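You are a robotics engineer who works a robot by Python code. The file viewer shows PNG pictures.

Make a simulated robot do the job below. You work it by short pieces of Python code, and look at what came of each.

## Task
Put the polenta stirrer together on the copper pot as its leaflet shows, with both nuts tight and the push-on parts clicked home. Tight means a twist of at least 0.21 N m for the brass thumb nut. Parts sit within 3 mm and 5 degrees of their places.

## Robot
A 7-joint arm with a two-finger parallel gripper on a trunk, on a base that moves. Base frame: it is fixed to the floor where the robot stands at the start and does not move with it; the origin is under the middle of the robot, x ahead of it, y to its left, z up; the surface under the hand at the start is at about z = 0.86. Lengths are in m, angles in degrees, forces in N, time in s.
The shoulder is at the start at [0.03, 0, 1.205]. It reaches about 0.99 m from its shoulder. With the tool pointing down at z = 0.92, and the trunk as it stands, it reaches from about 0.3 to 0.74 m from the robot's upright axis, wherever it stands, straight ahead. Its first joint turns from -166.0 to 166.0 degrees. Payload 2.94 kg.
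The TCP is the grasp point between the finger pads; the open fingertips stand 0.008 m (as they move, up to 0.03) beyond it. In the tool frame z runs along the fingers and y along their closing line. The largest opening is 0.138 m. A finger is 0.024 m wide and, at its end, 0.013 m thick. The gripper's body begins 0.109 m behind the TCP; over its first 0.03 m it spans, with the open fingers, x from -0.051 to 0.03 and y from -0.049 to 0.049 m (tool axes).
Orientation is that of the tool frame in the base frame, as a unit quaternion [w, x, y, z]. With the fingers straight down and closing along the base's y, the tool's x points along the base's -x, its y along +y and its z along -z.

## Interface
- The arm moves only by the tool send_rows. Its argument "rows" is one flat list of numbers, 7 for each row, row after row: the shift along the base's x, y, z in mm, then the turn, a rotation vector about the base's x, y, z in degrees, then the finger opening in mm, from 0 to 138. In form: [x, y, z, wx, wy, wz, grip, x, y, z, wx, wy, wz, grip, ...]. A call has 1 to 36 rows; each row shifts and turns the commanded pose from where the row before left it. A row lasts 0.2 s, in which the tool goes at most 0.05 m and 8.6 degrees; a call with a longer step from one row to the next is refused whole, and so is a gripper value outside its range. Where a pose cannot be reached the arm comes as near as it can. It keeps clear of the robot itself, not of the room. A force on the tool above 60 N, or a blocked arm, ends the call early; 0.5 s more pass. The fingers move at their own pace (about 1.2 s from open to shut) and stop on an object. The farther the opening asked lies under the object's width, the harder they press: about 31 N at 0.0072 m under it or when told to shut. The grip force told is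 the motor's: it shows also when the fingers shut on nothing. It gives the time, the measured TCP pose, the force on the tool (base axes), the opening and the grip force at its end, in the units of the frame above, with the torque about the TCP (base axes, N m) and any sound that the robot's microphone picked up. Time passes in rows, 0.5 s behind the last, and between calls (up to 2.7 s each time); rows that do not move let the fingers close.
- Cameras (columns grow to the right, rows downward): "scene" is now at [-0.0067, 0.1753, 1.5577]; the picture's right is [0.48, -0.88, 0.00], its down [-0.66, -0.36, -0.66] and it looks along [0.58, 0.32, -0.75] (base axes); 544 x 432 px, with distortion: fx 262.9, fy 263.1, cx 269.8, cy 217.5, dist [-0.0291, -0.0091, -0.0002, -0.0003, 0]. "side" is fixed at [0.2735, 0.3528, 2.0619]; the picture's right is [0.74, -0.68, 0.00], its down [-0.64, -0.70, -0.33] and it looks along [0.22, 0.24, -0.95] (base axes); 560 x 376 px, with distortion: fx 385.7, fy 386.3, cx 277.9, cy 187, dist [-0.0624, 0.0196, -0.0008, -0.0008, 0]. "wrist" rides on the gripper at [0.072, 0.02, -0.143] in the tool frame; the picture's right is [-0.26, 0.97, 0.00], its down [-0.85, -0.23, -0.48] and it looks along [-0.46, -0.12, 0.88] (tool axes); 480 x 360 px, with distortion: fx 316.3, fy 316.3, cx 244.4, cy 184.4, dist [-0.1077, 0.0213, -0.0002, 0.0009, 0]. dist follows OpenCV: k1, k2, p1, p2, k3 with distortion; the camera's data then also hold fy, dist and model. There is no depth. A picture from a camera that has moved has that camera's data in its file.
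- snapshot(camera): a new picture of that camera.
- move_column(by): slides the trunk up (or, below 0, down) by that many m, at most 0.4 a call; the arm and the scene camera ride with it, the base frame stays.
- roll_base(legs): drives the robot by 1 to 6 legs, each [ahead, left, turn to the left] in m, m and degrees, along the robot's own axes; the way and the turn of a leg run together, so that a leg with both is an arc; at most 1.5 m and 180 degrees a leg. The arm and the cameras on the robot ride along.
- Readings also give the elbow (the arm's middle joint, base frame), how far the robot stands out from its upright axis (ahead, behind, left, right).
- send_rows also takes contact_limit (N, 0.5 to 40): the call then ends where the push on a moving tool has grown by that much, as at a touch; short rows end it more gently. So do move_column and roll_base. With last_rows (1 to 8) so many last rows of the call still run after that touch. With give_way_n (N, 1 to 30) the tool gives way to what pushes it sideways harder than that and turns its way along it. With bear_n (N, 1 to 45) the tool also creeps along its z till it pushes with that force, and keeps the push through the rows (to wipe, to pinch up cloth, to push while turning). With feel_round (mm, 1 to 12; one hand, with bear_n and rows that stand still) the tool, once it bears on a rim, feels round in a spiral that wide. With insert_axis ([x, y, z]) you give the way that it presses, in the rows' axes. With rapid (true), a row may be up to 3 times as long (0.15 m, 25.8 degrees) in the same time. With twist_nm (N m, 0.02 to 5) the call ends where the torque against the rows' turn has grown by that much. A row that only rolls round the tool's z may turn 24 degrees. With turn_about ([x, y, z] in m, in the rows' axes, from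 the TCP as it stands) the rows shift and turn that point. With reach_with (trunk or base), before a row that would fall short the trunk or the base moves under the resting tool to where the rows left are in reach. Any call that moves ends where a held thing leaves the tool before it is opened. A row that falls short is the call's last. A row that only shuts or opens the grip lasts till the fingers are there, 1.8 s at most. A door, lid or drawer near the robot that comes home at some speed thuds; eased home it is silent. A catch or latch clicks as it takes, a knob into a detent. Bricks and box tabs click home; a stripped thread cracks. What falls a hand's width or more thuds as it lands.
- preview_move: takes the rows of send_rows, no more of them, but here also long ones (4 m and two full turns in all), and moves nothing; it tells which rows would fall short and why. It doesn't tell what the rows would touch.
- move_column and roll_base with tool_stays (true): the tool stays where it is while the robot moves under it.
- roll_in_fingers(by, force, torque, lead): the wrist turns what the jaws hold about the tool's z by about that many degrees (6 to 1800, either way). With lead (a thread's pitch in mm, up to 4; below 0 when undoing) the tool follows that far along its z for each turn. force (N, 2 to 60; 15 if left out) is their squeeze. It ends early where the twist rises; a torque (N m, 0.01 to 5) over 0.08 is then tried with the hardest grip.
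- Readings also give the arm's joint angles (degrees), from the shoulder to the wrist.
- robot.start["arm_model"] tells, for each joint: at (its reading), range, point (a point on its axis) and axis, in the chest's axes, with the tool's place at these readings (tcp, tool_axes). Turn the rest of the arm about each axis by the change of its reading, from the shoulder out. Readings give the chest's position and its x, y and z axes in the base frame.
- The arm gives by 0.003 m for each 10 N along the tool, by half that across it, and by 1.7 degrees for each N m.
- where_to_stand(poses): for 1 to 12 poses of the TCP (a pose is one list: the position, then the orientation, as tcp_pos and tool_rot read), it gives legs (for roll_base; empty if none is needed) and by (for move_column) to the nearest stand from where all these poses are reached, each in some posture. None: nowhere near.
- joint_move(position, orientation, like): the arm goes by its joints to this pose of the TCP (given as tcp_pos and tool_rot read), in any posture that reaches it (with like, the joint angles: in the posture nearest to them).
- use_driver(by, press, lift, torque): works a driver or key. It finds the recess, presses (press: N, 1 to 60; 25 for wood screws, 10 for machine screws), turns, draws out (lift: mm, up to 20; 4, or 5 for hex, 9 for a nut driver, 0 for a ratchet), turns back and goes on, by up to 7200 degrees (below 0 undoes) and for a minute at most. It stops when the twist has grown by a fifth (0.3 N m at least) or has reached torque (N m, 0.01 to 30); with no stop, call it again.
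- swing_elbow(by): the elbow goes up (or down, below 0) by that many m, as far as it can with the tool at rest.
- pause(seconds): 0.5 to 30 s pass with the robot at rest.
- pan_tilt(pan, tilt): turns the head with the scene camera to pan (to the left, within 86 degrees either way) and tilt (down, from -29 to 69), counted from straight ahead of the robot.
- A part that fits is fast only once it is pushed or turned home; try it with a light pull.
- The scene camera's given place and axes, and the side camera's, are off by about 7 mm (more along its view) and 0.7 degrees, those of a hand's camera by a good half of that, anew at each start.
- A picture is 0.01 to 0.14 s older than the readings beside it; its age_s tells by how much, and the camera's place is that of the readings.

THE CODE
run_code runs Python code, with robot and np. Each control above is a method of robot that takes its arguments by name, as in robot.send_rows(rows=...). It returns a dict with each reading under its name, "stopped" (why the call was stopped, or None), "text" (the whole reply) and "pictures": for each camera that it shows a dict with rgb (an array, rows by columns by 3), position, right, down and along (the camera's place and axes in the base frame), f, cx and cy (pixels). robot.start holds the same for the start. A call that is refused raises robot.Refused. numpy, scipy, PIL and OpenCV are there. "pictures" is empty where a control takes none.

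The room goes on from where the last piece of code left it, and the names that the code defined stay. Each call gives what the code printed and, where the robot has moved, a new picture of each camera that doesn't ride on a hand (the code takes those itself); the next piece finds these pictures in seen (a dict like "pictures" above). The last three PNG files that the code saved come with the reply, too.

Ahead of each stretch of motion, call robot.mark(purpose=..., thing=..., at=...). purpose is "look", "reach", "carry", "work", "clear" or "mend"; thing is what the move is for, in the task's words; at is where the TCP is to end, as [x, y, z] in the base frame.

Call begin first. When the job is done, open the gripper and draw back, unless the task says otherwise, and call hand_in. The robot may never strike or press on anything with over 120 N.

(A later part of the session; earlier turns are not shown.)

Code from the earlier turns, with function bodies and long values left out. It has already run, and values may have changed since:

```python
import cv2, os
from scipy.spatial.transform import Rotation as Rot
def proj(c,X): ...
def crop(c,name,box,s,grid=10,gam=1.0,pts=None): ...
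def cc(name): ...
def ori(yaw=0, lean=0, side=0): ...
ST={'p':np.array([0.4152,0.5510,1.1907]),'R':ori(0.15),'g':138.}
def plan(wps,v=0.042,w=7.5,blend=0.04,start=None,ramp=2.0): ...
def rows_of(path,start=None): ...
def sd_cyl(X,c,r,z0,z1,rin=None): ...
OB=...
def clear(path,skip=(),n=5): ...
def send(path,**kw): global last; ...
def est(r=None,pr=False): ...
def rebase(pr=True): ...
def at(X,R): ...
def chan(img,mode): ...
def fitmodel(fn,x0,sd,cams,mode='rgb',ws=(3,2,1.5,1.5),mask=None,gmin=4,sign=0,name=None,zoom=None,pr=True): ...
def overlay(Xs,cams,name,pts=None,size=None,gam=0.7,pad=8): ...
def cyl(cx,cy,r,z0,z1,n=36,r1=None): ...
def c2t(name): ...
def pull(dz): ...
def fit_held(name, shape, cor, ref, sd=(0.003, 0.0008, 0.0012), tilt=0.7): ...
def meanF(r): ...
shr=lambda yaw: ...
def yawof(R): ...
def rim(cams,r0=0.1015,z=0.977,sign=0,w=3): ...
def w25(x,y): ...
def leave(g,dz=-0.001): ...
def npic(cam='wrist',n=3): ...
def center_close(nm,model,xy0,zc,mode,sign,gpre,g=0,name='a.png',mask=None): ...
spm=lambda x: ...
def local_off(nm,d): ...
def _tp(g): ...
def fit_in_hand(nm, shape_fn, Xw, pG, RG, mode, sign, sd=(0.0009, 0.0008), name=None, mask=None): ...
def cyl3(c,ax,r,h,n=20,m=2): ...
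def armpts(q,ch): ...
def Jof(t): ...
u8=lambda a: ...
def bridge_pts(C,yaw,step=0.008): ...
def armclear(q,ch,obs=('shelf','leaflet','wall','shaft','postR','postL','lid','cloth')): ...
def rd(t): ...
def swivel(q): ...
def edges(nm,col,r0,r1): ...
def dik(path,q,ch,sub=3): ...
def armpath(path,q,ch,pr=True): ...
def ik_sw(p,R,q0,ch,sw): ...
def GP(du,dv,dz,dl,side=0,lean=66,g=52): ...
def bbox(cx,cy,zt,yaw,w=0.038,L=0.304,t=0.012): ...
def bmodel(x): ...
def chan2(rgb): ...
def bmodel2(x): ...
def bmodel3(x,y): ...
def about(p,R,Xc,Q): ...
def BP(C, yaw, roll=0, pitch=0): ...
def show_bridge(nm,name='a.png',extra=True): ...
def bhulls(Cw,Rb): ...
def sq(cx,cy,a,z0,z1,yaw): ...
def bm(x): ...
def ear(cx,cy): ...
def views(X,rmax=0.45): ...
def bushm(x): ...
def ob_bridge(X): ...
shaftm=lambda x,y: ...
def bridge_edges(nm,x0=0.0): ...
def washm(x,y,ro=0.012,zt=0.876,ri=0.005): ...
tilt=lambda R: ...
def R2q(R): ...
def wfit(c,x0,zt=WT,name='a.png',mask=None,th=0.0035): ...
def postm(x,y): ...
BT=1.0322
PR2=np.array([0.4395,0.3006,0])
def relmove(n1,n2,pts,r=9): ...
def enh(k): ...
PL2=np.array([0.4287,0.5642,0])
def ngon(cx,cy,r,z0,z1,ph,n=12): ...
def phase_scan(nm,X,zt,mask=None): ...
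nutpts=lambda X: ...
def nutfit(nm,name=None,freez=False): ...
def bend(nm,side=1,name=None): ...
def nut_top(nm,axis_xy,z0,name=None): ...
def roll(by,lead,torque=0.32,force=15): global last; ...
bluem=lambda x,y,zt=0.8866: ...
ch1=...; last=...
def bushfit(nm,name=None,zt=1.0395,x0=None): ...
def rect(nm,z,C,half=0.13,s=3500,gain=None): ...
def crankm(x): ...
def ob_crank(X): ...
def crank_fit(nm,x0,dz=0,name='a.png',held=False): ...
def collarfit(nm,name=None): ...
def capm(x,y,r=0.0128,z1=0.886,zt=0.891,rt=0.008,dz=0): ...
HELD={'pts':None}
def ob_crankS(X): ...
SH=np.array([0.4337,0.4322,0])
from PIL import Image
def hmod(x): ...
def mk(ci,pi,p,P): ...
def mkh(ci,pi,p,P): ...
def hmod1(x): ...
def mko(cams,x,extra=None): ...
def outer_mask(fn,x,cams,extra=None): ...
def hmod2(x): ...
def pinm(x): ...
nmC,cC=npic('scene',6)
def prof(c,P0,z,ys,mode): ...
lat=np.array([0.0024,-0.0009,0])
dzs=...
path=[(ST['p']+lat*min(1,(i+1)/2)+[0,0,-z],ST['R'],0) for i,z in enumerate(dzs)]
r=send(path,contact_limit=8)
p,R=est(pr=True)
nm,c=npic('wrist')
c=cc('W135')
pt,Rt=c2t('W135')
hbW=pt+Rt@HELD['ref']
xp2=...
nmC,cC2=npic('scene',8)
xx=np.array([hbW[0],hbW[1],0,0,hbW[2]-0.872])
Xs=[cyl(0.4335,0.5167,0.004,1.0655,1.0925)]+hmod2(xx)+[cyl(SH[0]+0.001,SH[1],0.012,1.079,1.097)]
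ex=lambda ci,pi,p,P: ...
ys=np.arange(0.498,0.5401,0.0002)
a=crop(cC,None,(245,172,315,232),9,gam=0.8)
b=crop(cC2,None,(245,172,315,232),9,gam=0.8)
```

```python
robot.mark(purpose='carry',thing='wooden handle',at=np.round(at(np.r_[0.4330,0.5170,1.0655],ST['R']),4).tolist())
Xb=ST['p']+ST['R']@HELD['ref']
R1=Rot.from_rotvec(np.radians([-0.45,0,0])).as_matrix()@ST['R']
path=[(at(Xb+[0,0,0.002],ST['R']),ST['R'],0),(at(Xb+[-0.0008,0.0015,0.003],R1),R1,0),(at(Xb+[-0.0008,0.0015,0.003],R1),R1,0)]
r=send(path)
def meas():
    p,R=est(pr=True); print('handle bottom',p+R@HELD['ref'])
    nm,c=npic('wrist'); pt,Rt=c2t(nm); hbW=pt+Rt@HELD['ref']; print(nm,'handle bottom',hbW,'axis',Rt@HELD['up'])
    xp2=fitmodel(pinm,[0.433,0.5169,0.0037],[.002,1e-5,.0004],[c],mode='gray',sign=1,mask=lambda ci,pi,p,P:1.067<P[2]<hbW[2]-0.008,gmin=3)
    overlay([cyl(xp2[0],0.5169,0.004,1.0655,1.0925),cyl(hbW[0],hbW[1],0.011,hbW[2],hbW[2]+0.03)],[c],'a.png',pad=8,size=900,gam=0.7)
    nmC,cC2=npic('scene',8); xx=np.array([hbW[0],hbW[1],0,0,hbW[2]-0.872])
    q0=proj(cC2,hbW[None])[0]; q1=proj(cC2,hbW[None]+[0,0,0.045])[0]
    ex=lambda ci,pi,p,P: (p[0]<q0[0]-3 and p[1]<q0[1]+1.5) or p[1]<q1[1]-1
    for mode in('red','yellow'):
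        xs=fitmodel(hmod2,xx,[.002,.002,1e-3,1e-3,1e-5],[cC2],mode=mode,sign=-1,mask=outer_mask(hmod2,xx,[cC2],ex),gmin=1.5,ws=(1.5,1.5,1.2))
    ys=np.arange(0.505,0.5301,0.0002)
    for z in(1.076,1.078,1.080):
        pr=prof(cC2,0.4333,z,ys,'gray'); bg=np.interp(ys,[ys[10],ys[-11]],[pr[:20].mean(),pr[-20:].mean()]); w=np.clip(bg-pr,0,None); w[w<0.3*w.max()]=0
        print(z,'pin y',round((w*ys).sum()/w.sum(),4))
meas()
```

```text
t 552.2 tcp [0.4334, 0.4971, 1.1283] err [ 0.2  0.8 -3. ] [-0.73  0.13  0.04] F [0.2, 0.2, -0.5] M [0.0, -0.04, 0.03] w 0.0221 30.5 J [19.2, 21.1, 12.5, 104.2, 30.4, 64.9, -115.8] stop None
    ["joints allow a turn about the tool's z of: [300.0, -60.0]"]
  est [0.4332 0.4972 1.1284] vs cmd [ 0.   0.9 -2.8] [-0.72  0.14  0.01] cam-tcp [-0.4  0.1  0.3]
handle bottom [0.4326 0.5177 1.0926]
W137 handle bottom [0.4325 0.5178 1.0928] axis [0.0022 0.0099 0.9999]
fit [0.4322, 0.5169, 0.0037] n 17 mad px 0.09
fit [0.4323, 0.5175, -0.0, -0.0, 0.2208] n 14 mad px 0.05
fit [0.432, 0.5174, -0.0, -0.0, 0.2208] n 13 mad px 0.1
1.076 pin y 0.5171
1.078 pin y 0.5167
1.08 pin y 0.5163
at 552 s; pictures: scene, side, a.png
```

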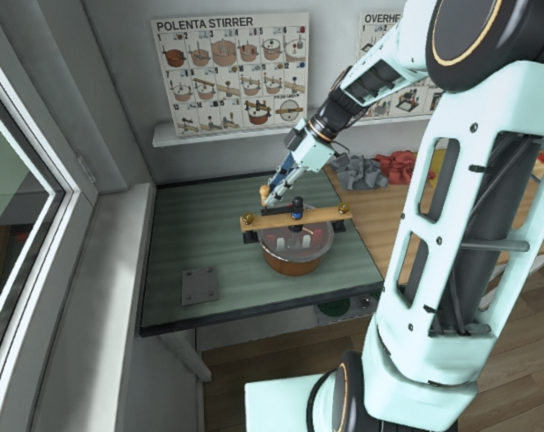

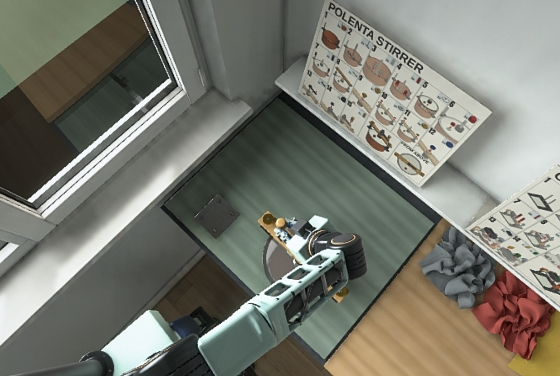

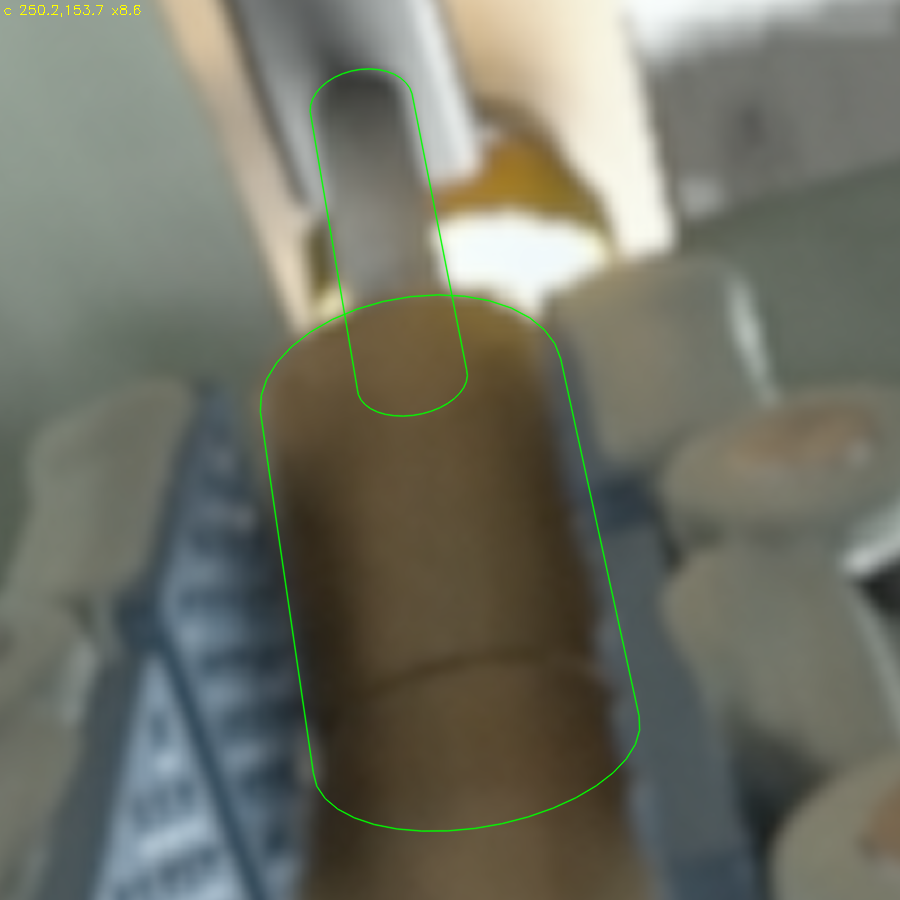

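```python
rebase()
R1=Rot.from_rotvec(np.radians([0.3,0,0])).as_matrix()@ST['R']
Xb=ST['p']+ST['R']@HELD['ref']
dzs=np.cumsum([0.0008]*6+[0.0012,0.0015,0.002,0.003,0.003,0.003,0.003,0.002,0.0015,0.0015,0.0015,0.001,0.001,0.001,0.001]); print(dzs[-1],Xb)
path=[]
for i,z in enumerate(dzs):
    Ri=Rot.from_rotvec(np.radians([0.35*np.clip((i-5)/5,0,1),0,0])).as_matrix()@ST['R']
    path.append((at(Xb+[-0.0002,0,-z],Ri),Ri,0))
robot.mark(purpose='work',thing='wooden handle',at=np.round(at(np.r_[Xb[:2],1.0655],ST['R']),4).tolist())
r=send(path,contact_limit=6)
print(r['text'])
p,R=est(pr=True); print('handle bottom',p+R@HELD['ref'])
nm,c=npic('wrist'); print(nm)
crop(c,'b.png',(170,70,330,240),6,grid=20,gam=0.7);
```

```text
est [0.4332 0.4972 1.1284] vs cmd [ 0.   0.9 -2.8] [-0.72  0.14  0.01] cam-tcp [-0.4  0.1  0.3]
0.03200000000000001 [0.4326 0.5177 1.0926]
t 554.5 tcp [0.4337, 0.4969, 1.1245] err [ 0.7 -0.1 28.2] [ 0.23 -0.03 -0.14] F [0.2, 1.0, -0.7] M [0.02, 0.03, 0.02] w 0.0221 31.0 J [19.6, 21.5, 12.7, 104.5, 31.0, 64.5, -116.6] stop stopped in row 9: the force on the tool changed by as much as was asked; the commanded pose now lies on the row's line, as far along as the tool got
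    ["joints allow a turn about the tool's z of: [300.0, -60.0]", "stopped in row 9: the force on the tool changed by as much as was asked; the commanded pose now lies on the row's line, as far along as the tool got"]
clock: 554.5
tcp_pos: [0.4337, 0.4969, 1.1245]
tool_rot: [-0.196, 0.693, -0.663, -0.204]
force: [0.2, 1.0, -0.7]
ft_torque: [0.02, 0.03, 0.02]
grip_width: 0.0221
gripper_force: 31.0
joint angles: [19.6, 21.5, 12.7, 104.5, 31.0, 64.5, -116.6]
elbow: [0.1344, 0.3808, 1.5284]
joints allow a turn about the tool's z of: [300.0, -60.0]
trunk travel left (down, up): [-0.426, 0.028]
robot x, y, heading: [-0.0484, 0.4254, -0.3]
stands out: [0.538, 0.283, 0.283, 0.283]
chest position: [-0.0499, 0.4279, 1.2042]
chest axes: [[1.0, -0.007, -0.0001], [0.007, 1.0, 0.0], [0.0001, 0.0, 1.0]]
head pan, tilt: [-6.1, 48.0]
stopped in row 9: the force on the tool changed by as much as was asked; the commanded pose now lies on the row's line, as far along as the tool got
  est [0.4339 0.4967 1.1251] vs cmd [ 0.2 -0.2  0.6] [-0.03  0.01 -0.02] cam-tcp [ 0.3 -0.3  1.1]
handle bottom [0.4333 0.5176 1.0894]
W139
at 554 s; pictures: scene, side, b.png
```

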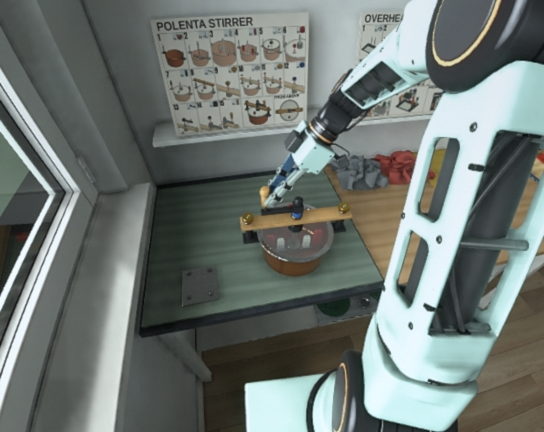

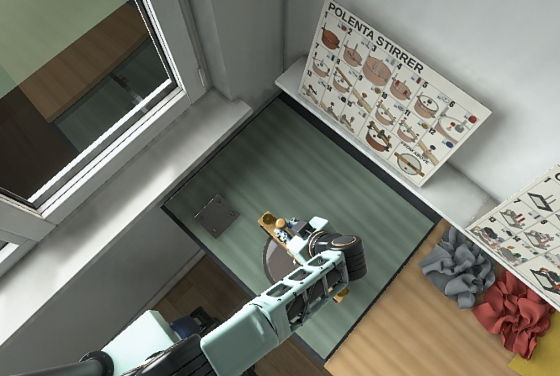

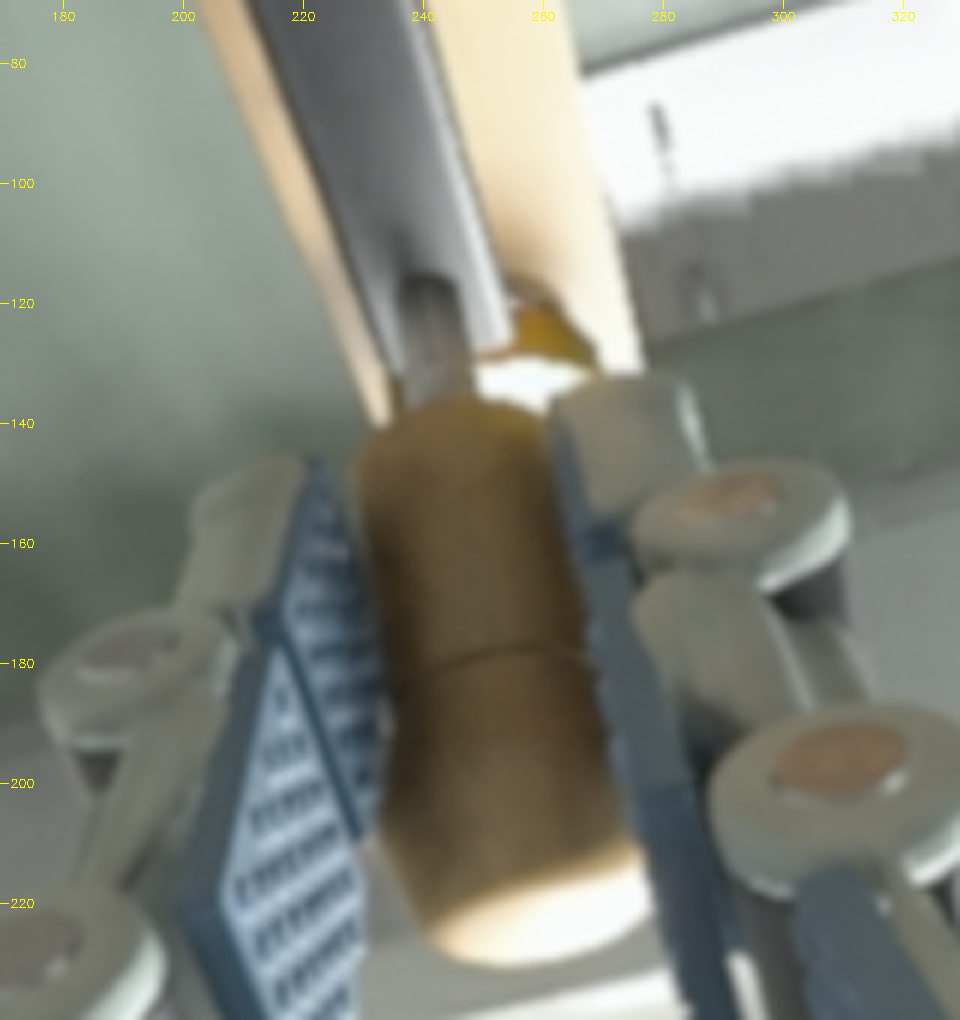

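```python
dzs=np.cumsum([0.002,0.003,0.003,0.003,0.003,0.002,0.002,0.0015,0.0015,0.0015,0.0015,0.0015,0.0015,0.0015,0.0015]); print(dzs[-1])
path=[(ST['p']+[0,0.0002,-z],ST['R'],0) for z in dzs]
r=send(path,contact_limit=13)
print(r['text'])
p,R=est(pr=True); print('handle bottom',p+R@HELD['ref'])
nm,c=npic('wrist'); print(nm)
crop(c,'b.png',(170,70,330,240),6,grid=20,gam=0.7);
```

```text
0.030000000000000013
t 557.8 tcp [0.432, 0.4978, 1.0986] err [-1.7  0.7  4.1] [ 0.08 -0.12  0.13] F [-0.9, 2.2, 11.2] M [0.19, 0.05, -0.01] w 0.0221 30.9 J [19.6, 23.9, 12.9, 106.1, 31.4, 61.0, -118.5] stop None
    ["joints allow a turn about the tool's z of: [310.0, -130.0]", 'heard: snap']
clock: 557.8
tcp_pos: [0.432, 0.4978, 1.0986]
tool_rot: [-0.197, 0.694, -0.662, -0.204]
force: [-0.9, 2.2, 11.2]
ft_torque: [0.19, 0.05, -0.01]
grip_width: 0.0221
gripper_force: 30.9
joint angles: [19.6, 23.9, 12.9, 106.1, 31.4, 61.0, -118.5]
elbow: [0.1495, 0.3752, 1.5197]
joints allow a turn about the tool's z of: [310.0, -130.0]
trunk travel left (down, up): [-0.426, 0.028]
robot x, y, heading: [-0.0484, 0.4254, -0.3]
stands out: [0.539, 0.283, 0.283, 0.283]
chest position: [-0.0515, 0.4274, 1.2053]
chest axes: [[1.0, -0.007, 0.0009], [0.007, 1.0, -0.0002], [-0.0009, 0.0002, 1.0]]
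head pan, tilt: [-6.1, 48.0]
heard: snap
  est [0.4324 0.4983 1.0985] vs cmd [-1.3  1.2  4. ] [ 0.03 -0.06  0.08] cam-tcp [ 0.7  1.1 -0.2]
handle bottom [0.4318 0.5193 1.0628]
W140
at 558 s; pictures: scene, side, b.png
```

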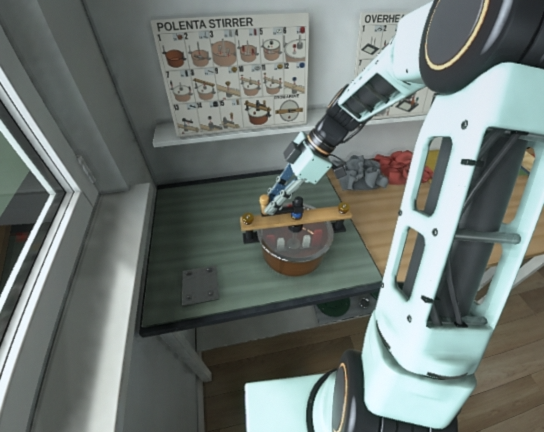

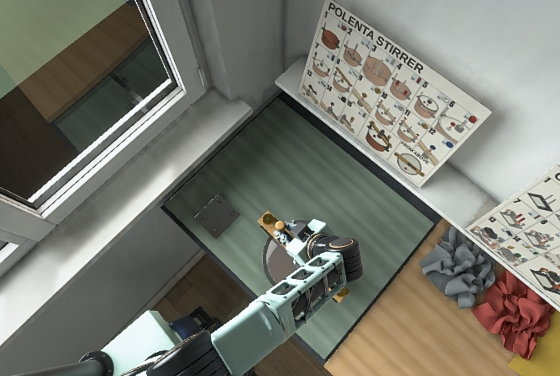

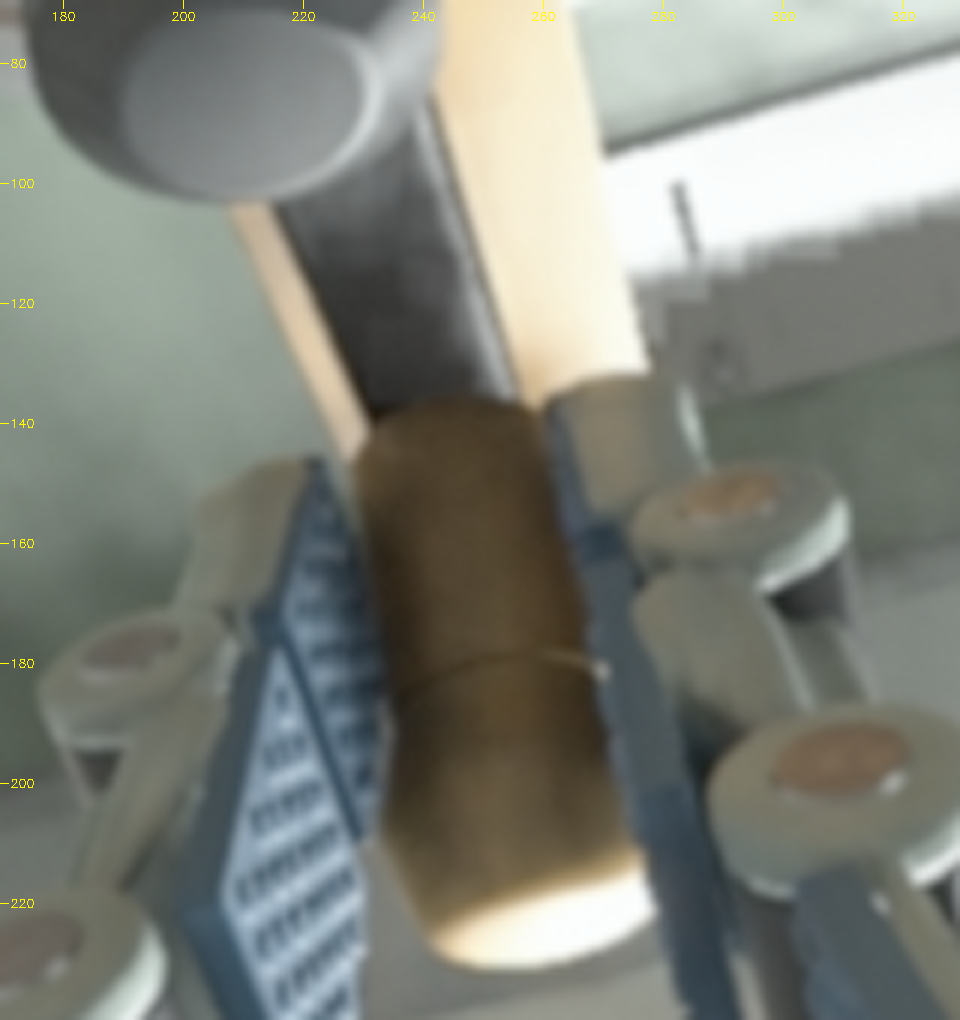

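```python
q=ST['p']+[0,0,0.0095]
r=send([(ST['p']+[0,0,0.005],ST['R'],0)]+[(q,ST['R'],0)]*3); print(meanF(r))
p,R=est(pr=True); print('handle bottom',p+R@HELD['ref'])
nm,c=npic('wrist'); print(nm)
crop(c,'b.png',(170,70,330,240),6,grid=20,gam=0.7);
```

```text
t 558.6 tcp [0.4339, 0.4984, 1.1036] err [ 0.2  1.3 -0.4] [-0.08  0.08  0.02] F [0.4, 1.9, -1.5] M [0.2, 0.0, -0.01] w 0.0221 30.7 J [19.7, 23.3, 12.9, 105.9, 31.1, 61.7, -118.1] stop None
    ['mean force: [-0.41, 1.09, -1.88]', "joints allow a turn about the tool's z of: [310.0, -130.0]"]
[-0.41, 1.09, -1.88]
  est [0.4337 0.4982 1.1032] vs cmd [-0.   1.1 -0.8] [-0.08  0.09  0.06] cam-tcp [-0.4 -0.5 -0.7]
handle bottom [0.433  0.519  1.0675]
W141
at 559 s; pictures: scene, side, b.png
```

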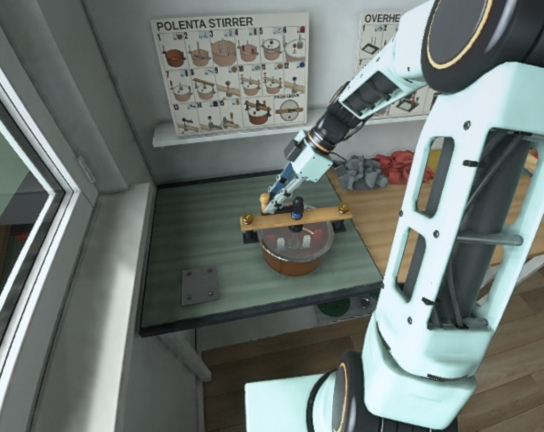

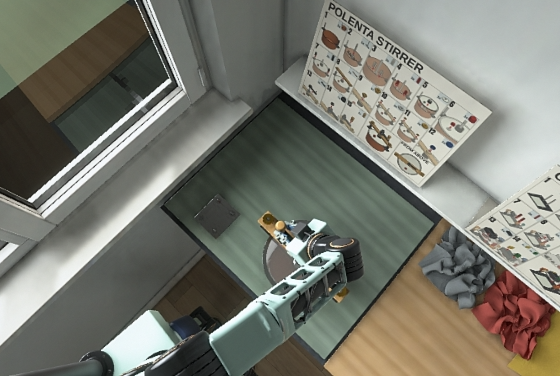

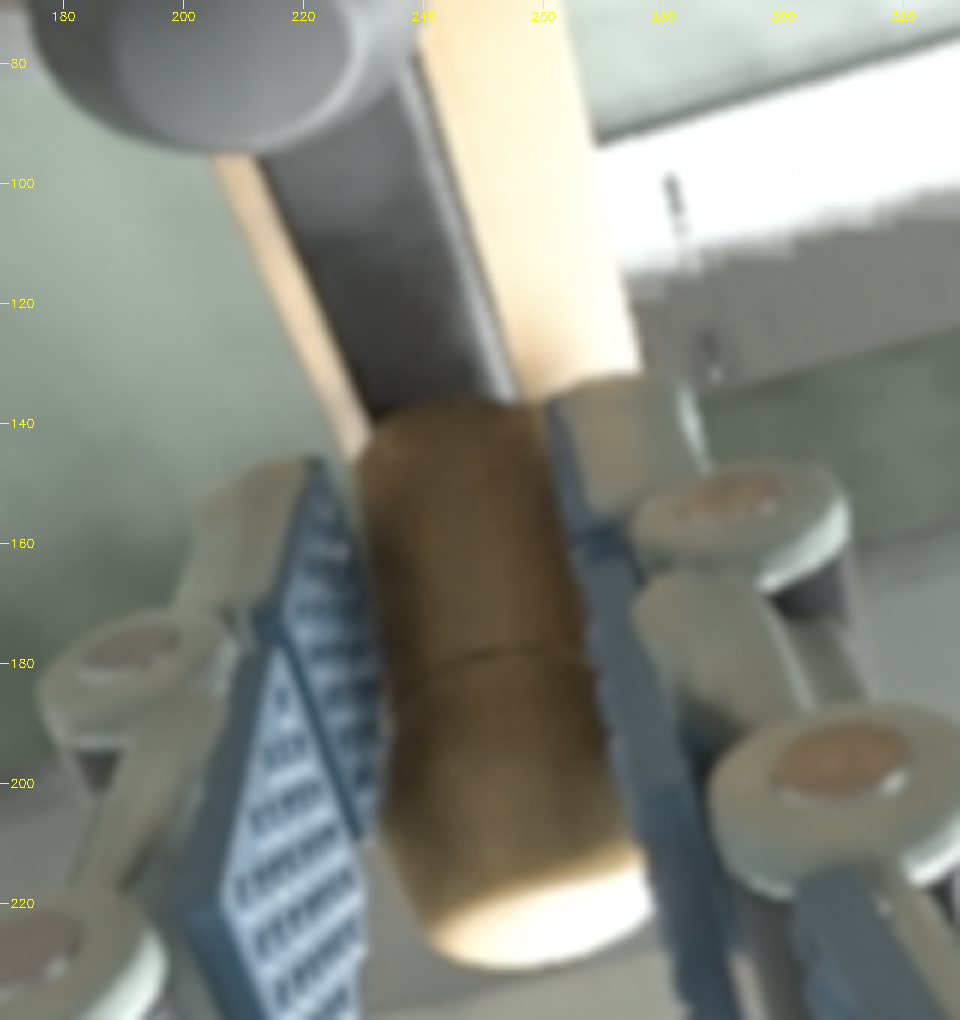

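```python
p_now,R_now=est(pr=True)
hb=p_now+R_now@HELD['ref']
HP2=np.array([0.4328,0.5178])
HELD.clear(); HELD['pts']=None
OB['handleS']=lambda X:np.minimum(sd_cyl(X,HP2,0.011,1.0655,1.097),sd_cyl(X,HP2,0.014,1.100,1.117))
p0=ST['p']+[0,0,-0.0032]; R0=ST['R']
s1={'p':p0,'R':R0,'g':44}
pE=np.array([0.415,0.43,1.27]); RE=ori(93,8)
path=plan([(p0-0.05*R0[:,2],R0,48,0.03),(pE,RE,70)],start=s1,v=0.036)
print(len(path),clear([(p0,R0,44)]+path,n=6))
armpath(path,last['joint angles'],ch1)
rel=[(p0,R0,0),(p0,R0,0),(p0,R0,44)]
pv=robot.preview_move(rows=rows_of(rel+path))['text']; print(pv)
if 'every row is in reach' in pv and clear([(p0,R0,44)]+path,n=1)[0][1]>5:
    robot.mark(purpose='clear',thing='wooden handle',at=pE.tolist())
    r=send(rel+path); print(r['text'])
    nm,c=npic('wrist',5); print(nm); crop(c,'b.png',(0,0,480,360),2.5,grid=40,gam=0.75)
    nmC,cF=npic('scene',8); crop(cF,'a.png',(225,175,365,285),8,grid=20,gam=0.75)
```

```text
est [0.4337 0.4982 1.1032] vs cmd [-0.   1.1 -0.8] [-0.08  0.09  0.06] cam-tcp [-0.4 -0.5 -0.7]
8 [('handleS', 8.8, 'fing', 0), ('crankS', 13.1, 'fing', 0), ('cpin', 17.0, 'fing', 0), ('bridge', 36.4, 'fing', 0), ('bcap', 37.0, 'fing', 0), ('nutLs', 42.7, 'fing', 0)]
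  arm [(('wjoint', 'shaft'), 216.5, 0), (('wjoint', 'postR'), 230.6, 0), (('fore', 'shaft'), 241.7, 0), (('fore', 'postR'), 271.2, 0)] maxerr 0.0 q [ 14.   8.  10.  90.   6.  83. -97.] sw -2
every row is in reach
t 562.0 tcp [0.4136, 0.4308, 1.2709] err [-1.4  0.8  0.9] [-0.04 -0.22  0.07] F [-0.3, 1.0, -0.5] M [0.0, -0.03, 0.01] w 0.0695 0.0 J [13.7, 8.2, 10.8, 90.3, 6.4, 82.4, -97.3] stop None
    ["joints allow a turn about the tool's z of: [270.0, -70.0]"]
clock: 562.0
tcp_pos: [0.4136, 0.4308, 1.2709]
tool_rot: [-0.049, 0.724, -0.686, -0.049]
force: [-0.3, 1.0, -0.5]
ft_torque: [0.0, -0.03, 0.01]
grip_width: 0.0695
gripper_force: 0.0
joint angles: [13.7, 8.2, 10.8, 90.3, 6.4, 82.4, -97.3]
elbow: [0.0645, 0.4149, 1.5567]
joints allow a turn about the tool's z of: [270.0, -70.0]
trunk travel left (down, up): [-0.426, 0.028]
robot x, y, heading: [-0.0484, 0.4254, -0.3]
stands out: [0.521, 0.283, 0.283, 0.283]
chest position: [-0.0491, 0.4281, 1.2057]
chest axes: [[1.0, -0.007, -0.0001], [0.007, 1.0, 0.0], [0.0001, 0.0, 1.0]]
head pan, tilt: [-6.1, 48.0]
W142
at 562 s; pictures: scene, side, b.png, a.png
```

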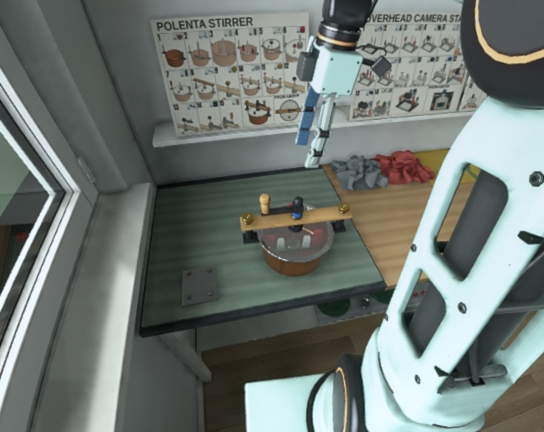

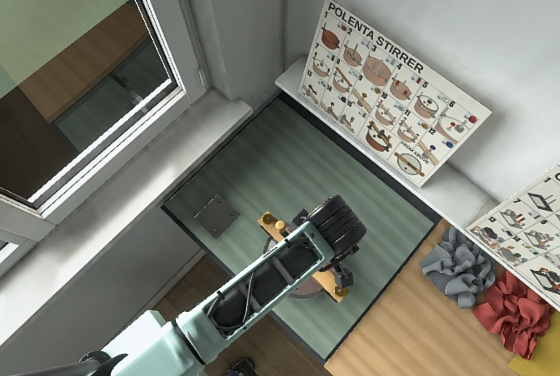

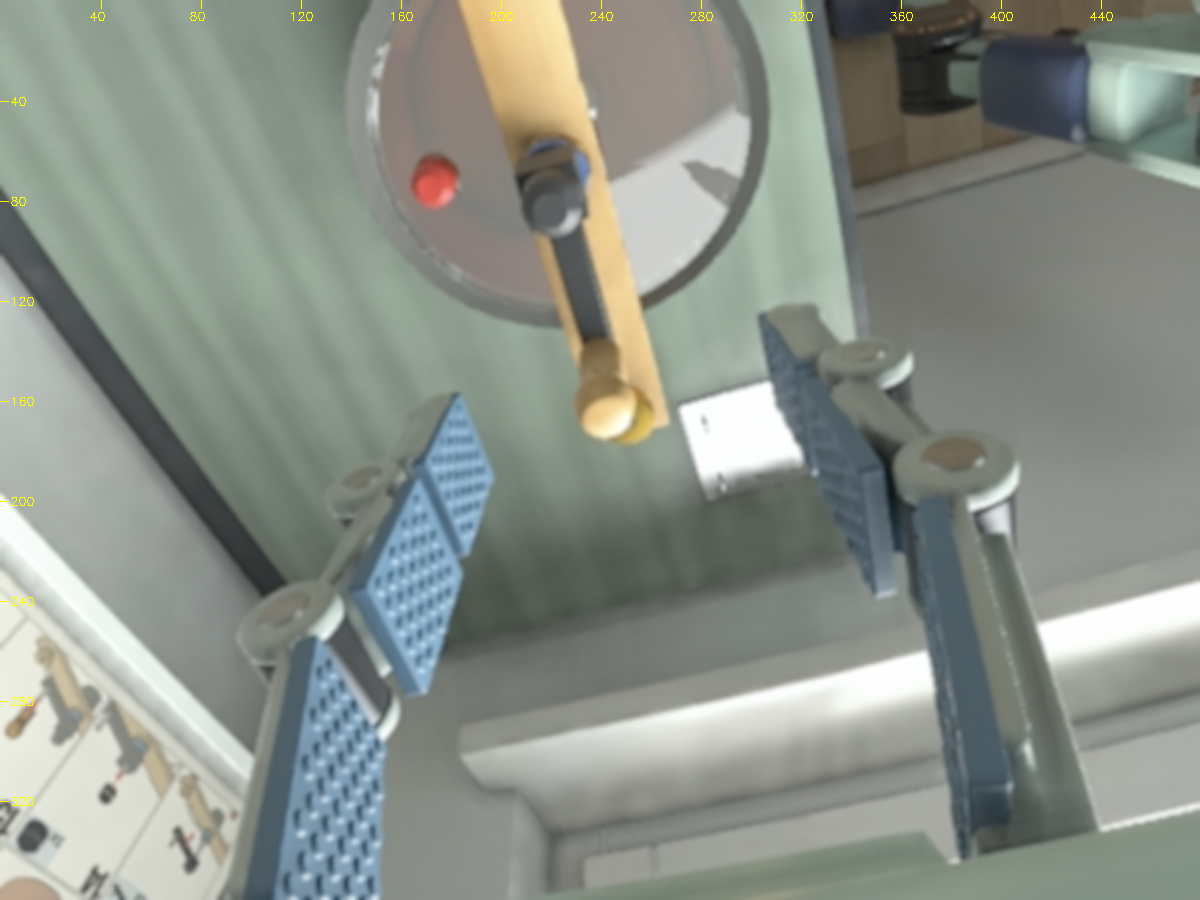

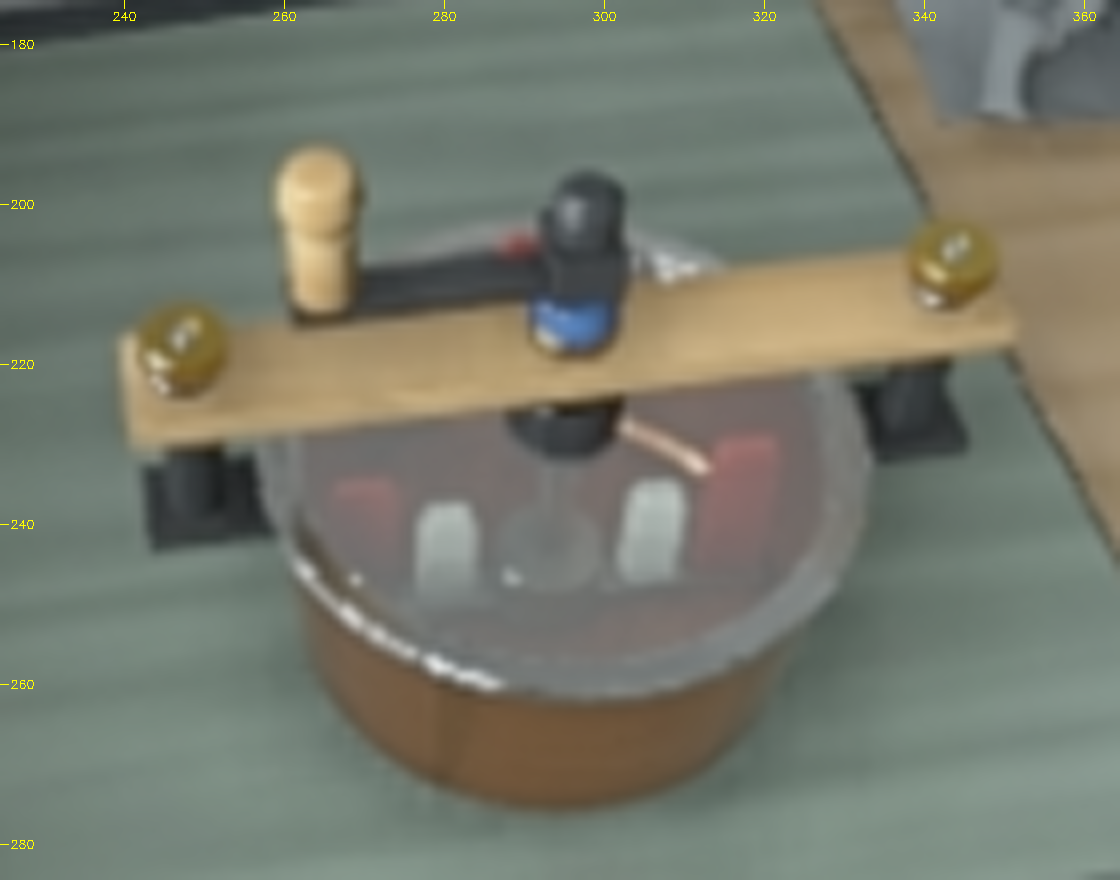

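```python
c=cc('W142')
xx=np.array([0.4328,0.5178,0,0,1.0655-0.872])
Xs=hmod2(xx)+capm(SH[0]+0.0007,SH[1],r=0.012,dz=1.079-0.8725)+[cyl(PL2[0],PL2[1],0.015,1.044,1.052),cyl(PR2[0],PR2[1],0.015,1.044,1.052)]
overlay(Xs,[cF],'a.png',pad=8,size=1200,gam=0.8)
ex=lambda ci,pi,p,P: (ci==0) or (ci==1 and p[0]<236 and p[1]>140)
xs=fitmodel(hmod2,xx,[.003,.003,2,2,.003],[cF,c],mode='red',sign=-1,mask=outer_mask(hmod2,xx,[cF,c],ex),gmin=1.5,ws=(2,1.5,1.2),name='b.png')
print('handle bottom z',xs[4]+0.872,'radius from shaft',np.hypot(xs[0]-SH[0],xs[1]-SH[1]),'crank yaw',np.degrees(np.arctan2(-(xs[0]-SH[0]),xs[1]-SH[1])))
nmS,cS=npic('side',8)
a=crop(cF,None,(165,85,315,140),8,grid=0,gam=1.2)
b=crop(cS,None,(290,60,460,195),7,grid=0,gam=1.2)
W=max(a.shape[1],b.shape[1]); padw=lambda m:np.pad(m,((0,0),(0,W-m.shape[1]),(0,0)))
Image.fromarray(np.vstack([padw(a),padw(b)])).save('c.png')
```

```text
fit [0.4349, 0.518, -1.5929, -1.3592, 0.193] n 43 mad px 0.22
handle bottom z 1.064951365734664 radius from shaft 0.08577295442574309 crank yaw -0.8216979558053672
at 562 s; pictures: a.png, b.png, c.png
```

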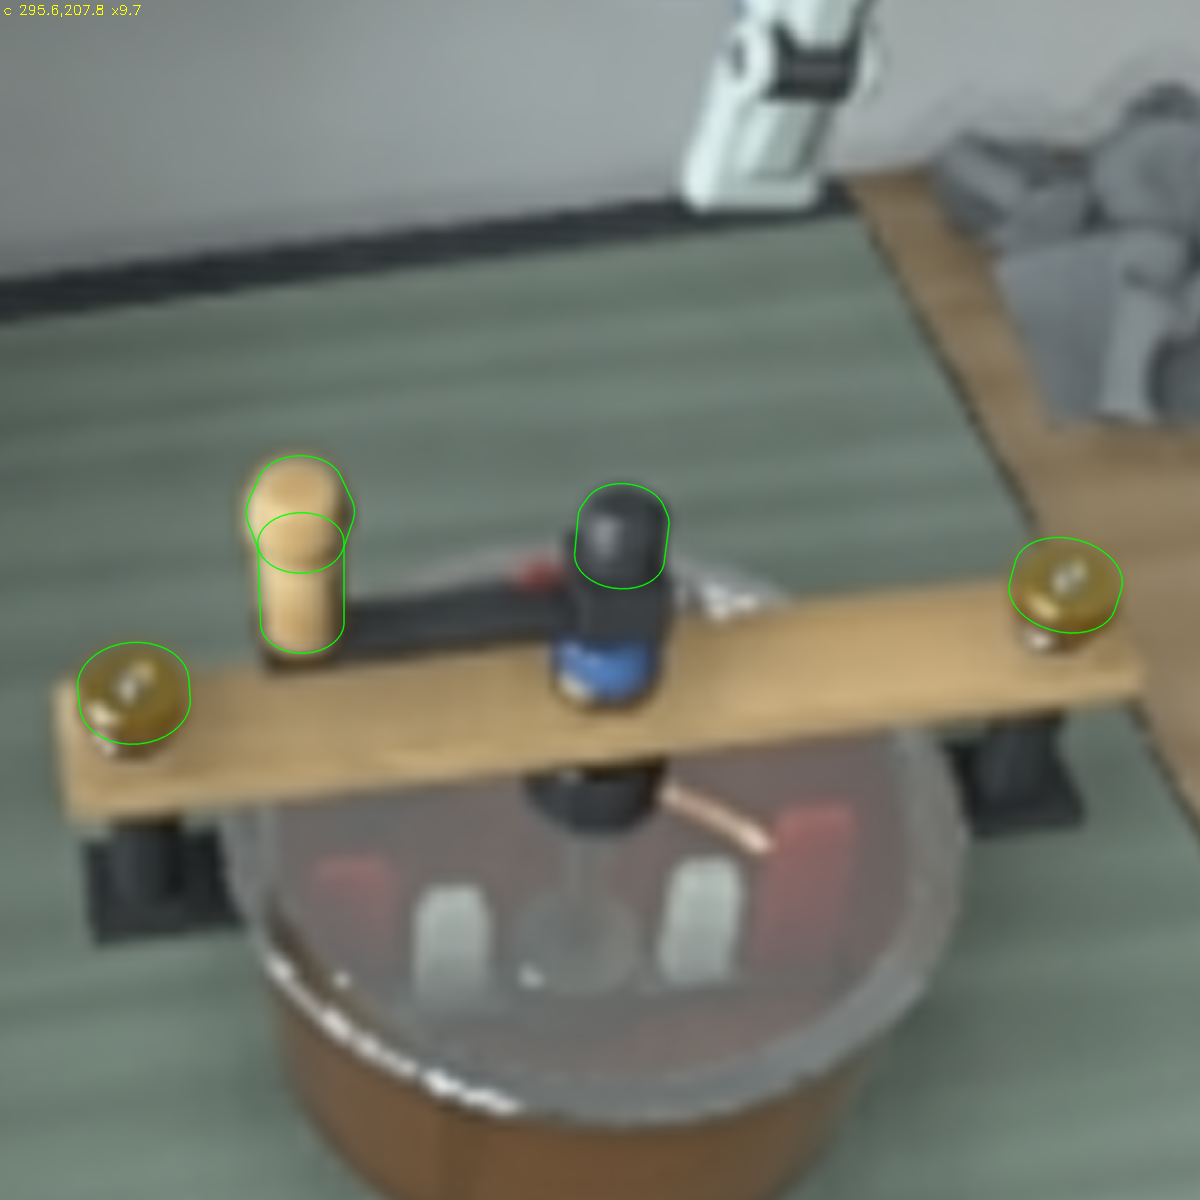

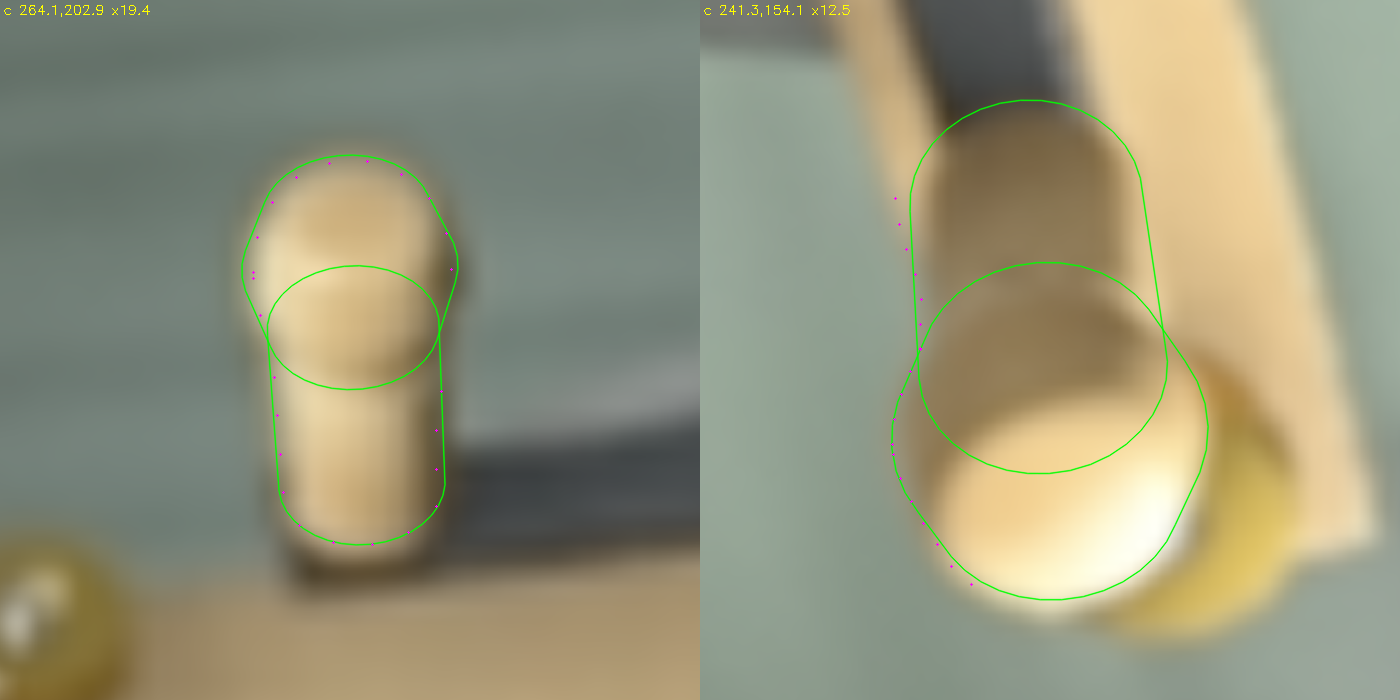

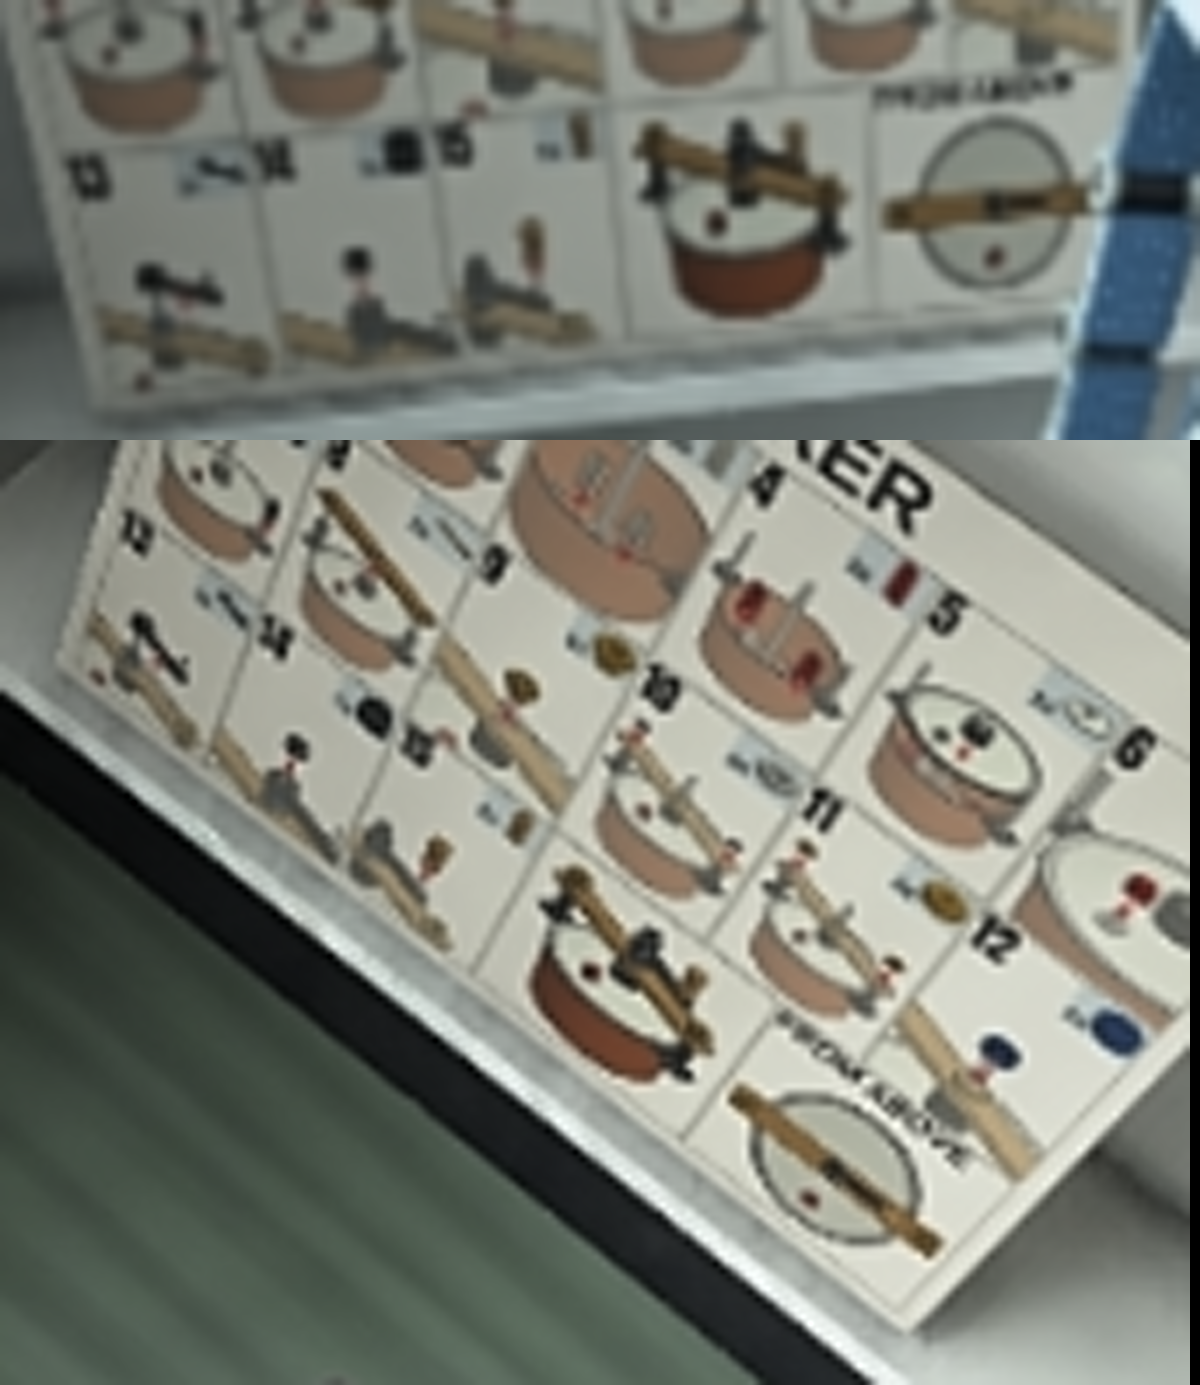

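```python
c=cc('W142')
# lateral positions of bridge edges, arm edges and cap/handle centres, all in this one picture
def latprof(z,y,xs,mode):
    im=chan(c['rgb'],mode)[...,0].astype(np.float32)
    P=np.stack([xs,np.full(len(xs),y),np.full(len(xs),z)],1); q=proj(c,P).astype(np.float32)
    return cv2.remap(im,q[None,:,0],q[None,:,1],cv2.INTER_CUBIC)[0]
xs_=np.arange(0.40,0.465,0.0001)
def edges(pr,lo,hi,sg):
    from scipy.ndimage import gaussian_filter1d
    g=gaussian_filter1d(pr,6,order=1)*sg; m=(xs_>lo)&(xs_<hi); return xs_[m][np.argmax(g[m])]
for y in(0.38,0.39,0.40,0.45,0.46,0.47,0.48,0.50,0.52,0.54,0.555):
    pr=latprof(BT,y,xs_,'yellow'); x0=0.4342-(y-0.4332)*0.041
    print('bridge',y,round(edges(pr,x0-0.026,x0-0.013,1),4),round(edges(pr,x0+0.013,x0+0.026,-1),4),'line',round(x0,4))
for y in(0.462,0.47,0.48,0.49,0.498):
    pr=latprof(1.0655,y,xs_,'yellow'); x0=0.4342-(y-0.4332)*0.041
    a,b=edges(pr,x0-0.013,x0-0.002,-1),edges(pr,x0+0.002,x0+0.013,1)
    print('arm',y,round(a,4),round(b,4),round((a+b)/2,4),'line',round(x0,4))
Image.fromarray(np.hstack([rect('W142',1.0655,np.array([0.4337,0.47,0]),half=0.10,s=3500),rect('W142',BT,np.array([0.4337,0.47,0]),half=0.10,s=3500)])).save('a.png')
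```

```text
bridge 0.38 0.4163 0.4568 line 0.4364
bridge 0.39 0.4159 0.4567 line 0.436
bridge 0.4 0.4158 0.4564 line 0.4356
bridge 0.45 0.4143 0.4466 line 0.4335
bridge 0.46 0.4139 0.4545 line 0.4331
bridge 0.47 0.4137 0.4537 line 0.4327
bridge 0.48 0.4133 0.4535 line 0.4323
bridge 0.5 0.4125 0.4528 line 0.4315
bridge 0.52 0.4116 0.4521 line 0.4306
bridge 0.54 0.4104 0.4518 line 0.4298
bridge 0.555 0.4101 0.4552 line 0.4292
arm 0.462 0.4273 0.4428 0.435 line 0.433
arm 0.47 0.4271 0.4426 0.4348 line 0.4327
arm 0.48 0.4268 0.4424 0.4346 line 0.4323
arm 0.49 0.4266 0.4421 0.4343 line 0.4319
arm 0.498 0.4263 0.4417 0.434 line 0.4315
at 562 s; pictures: a.png
```

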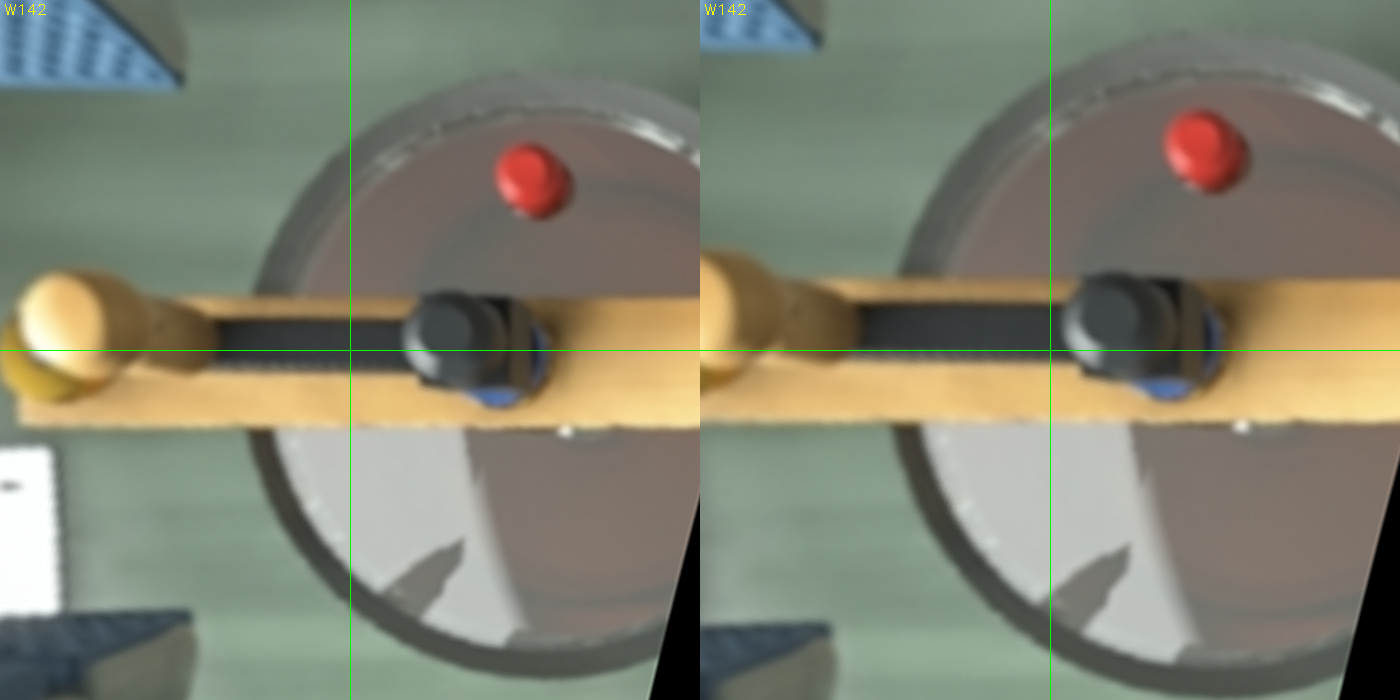

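Request:
hand_in()

```text
Handed in.
```

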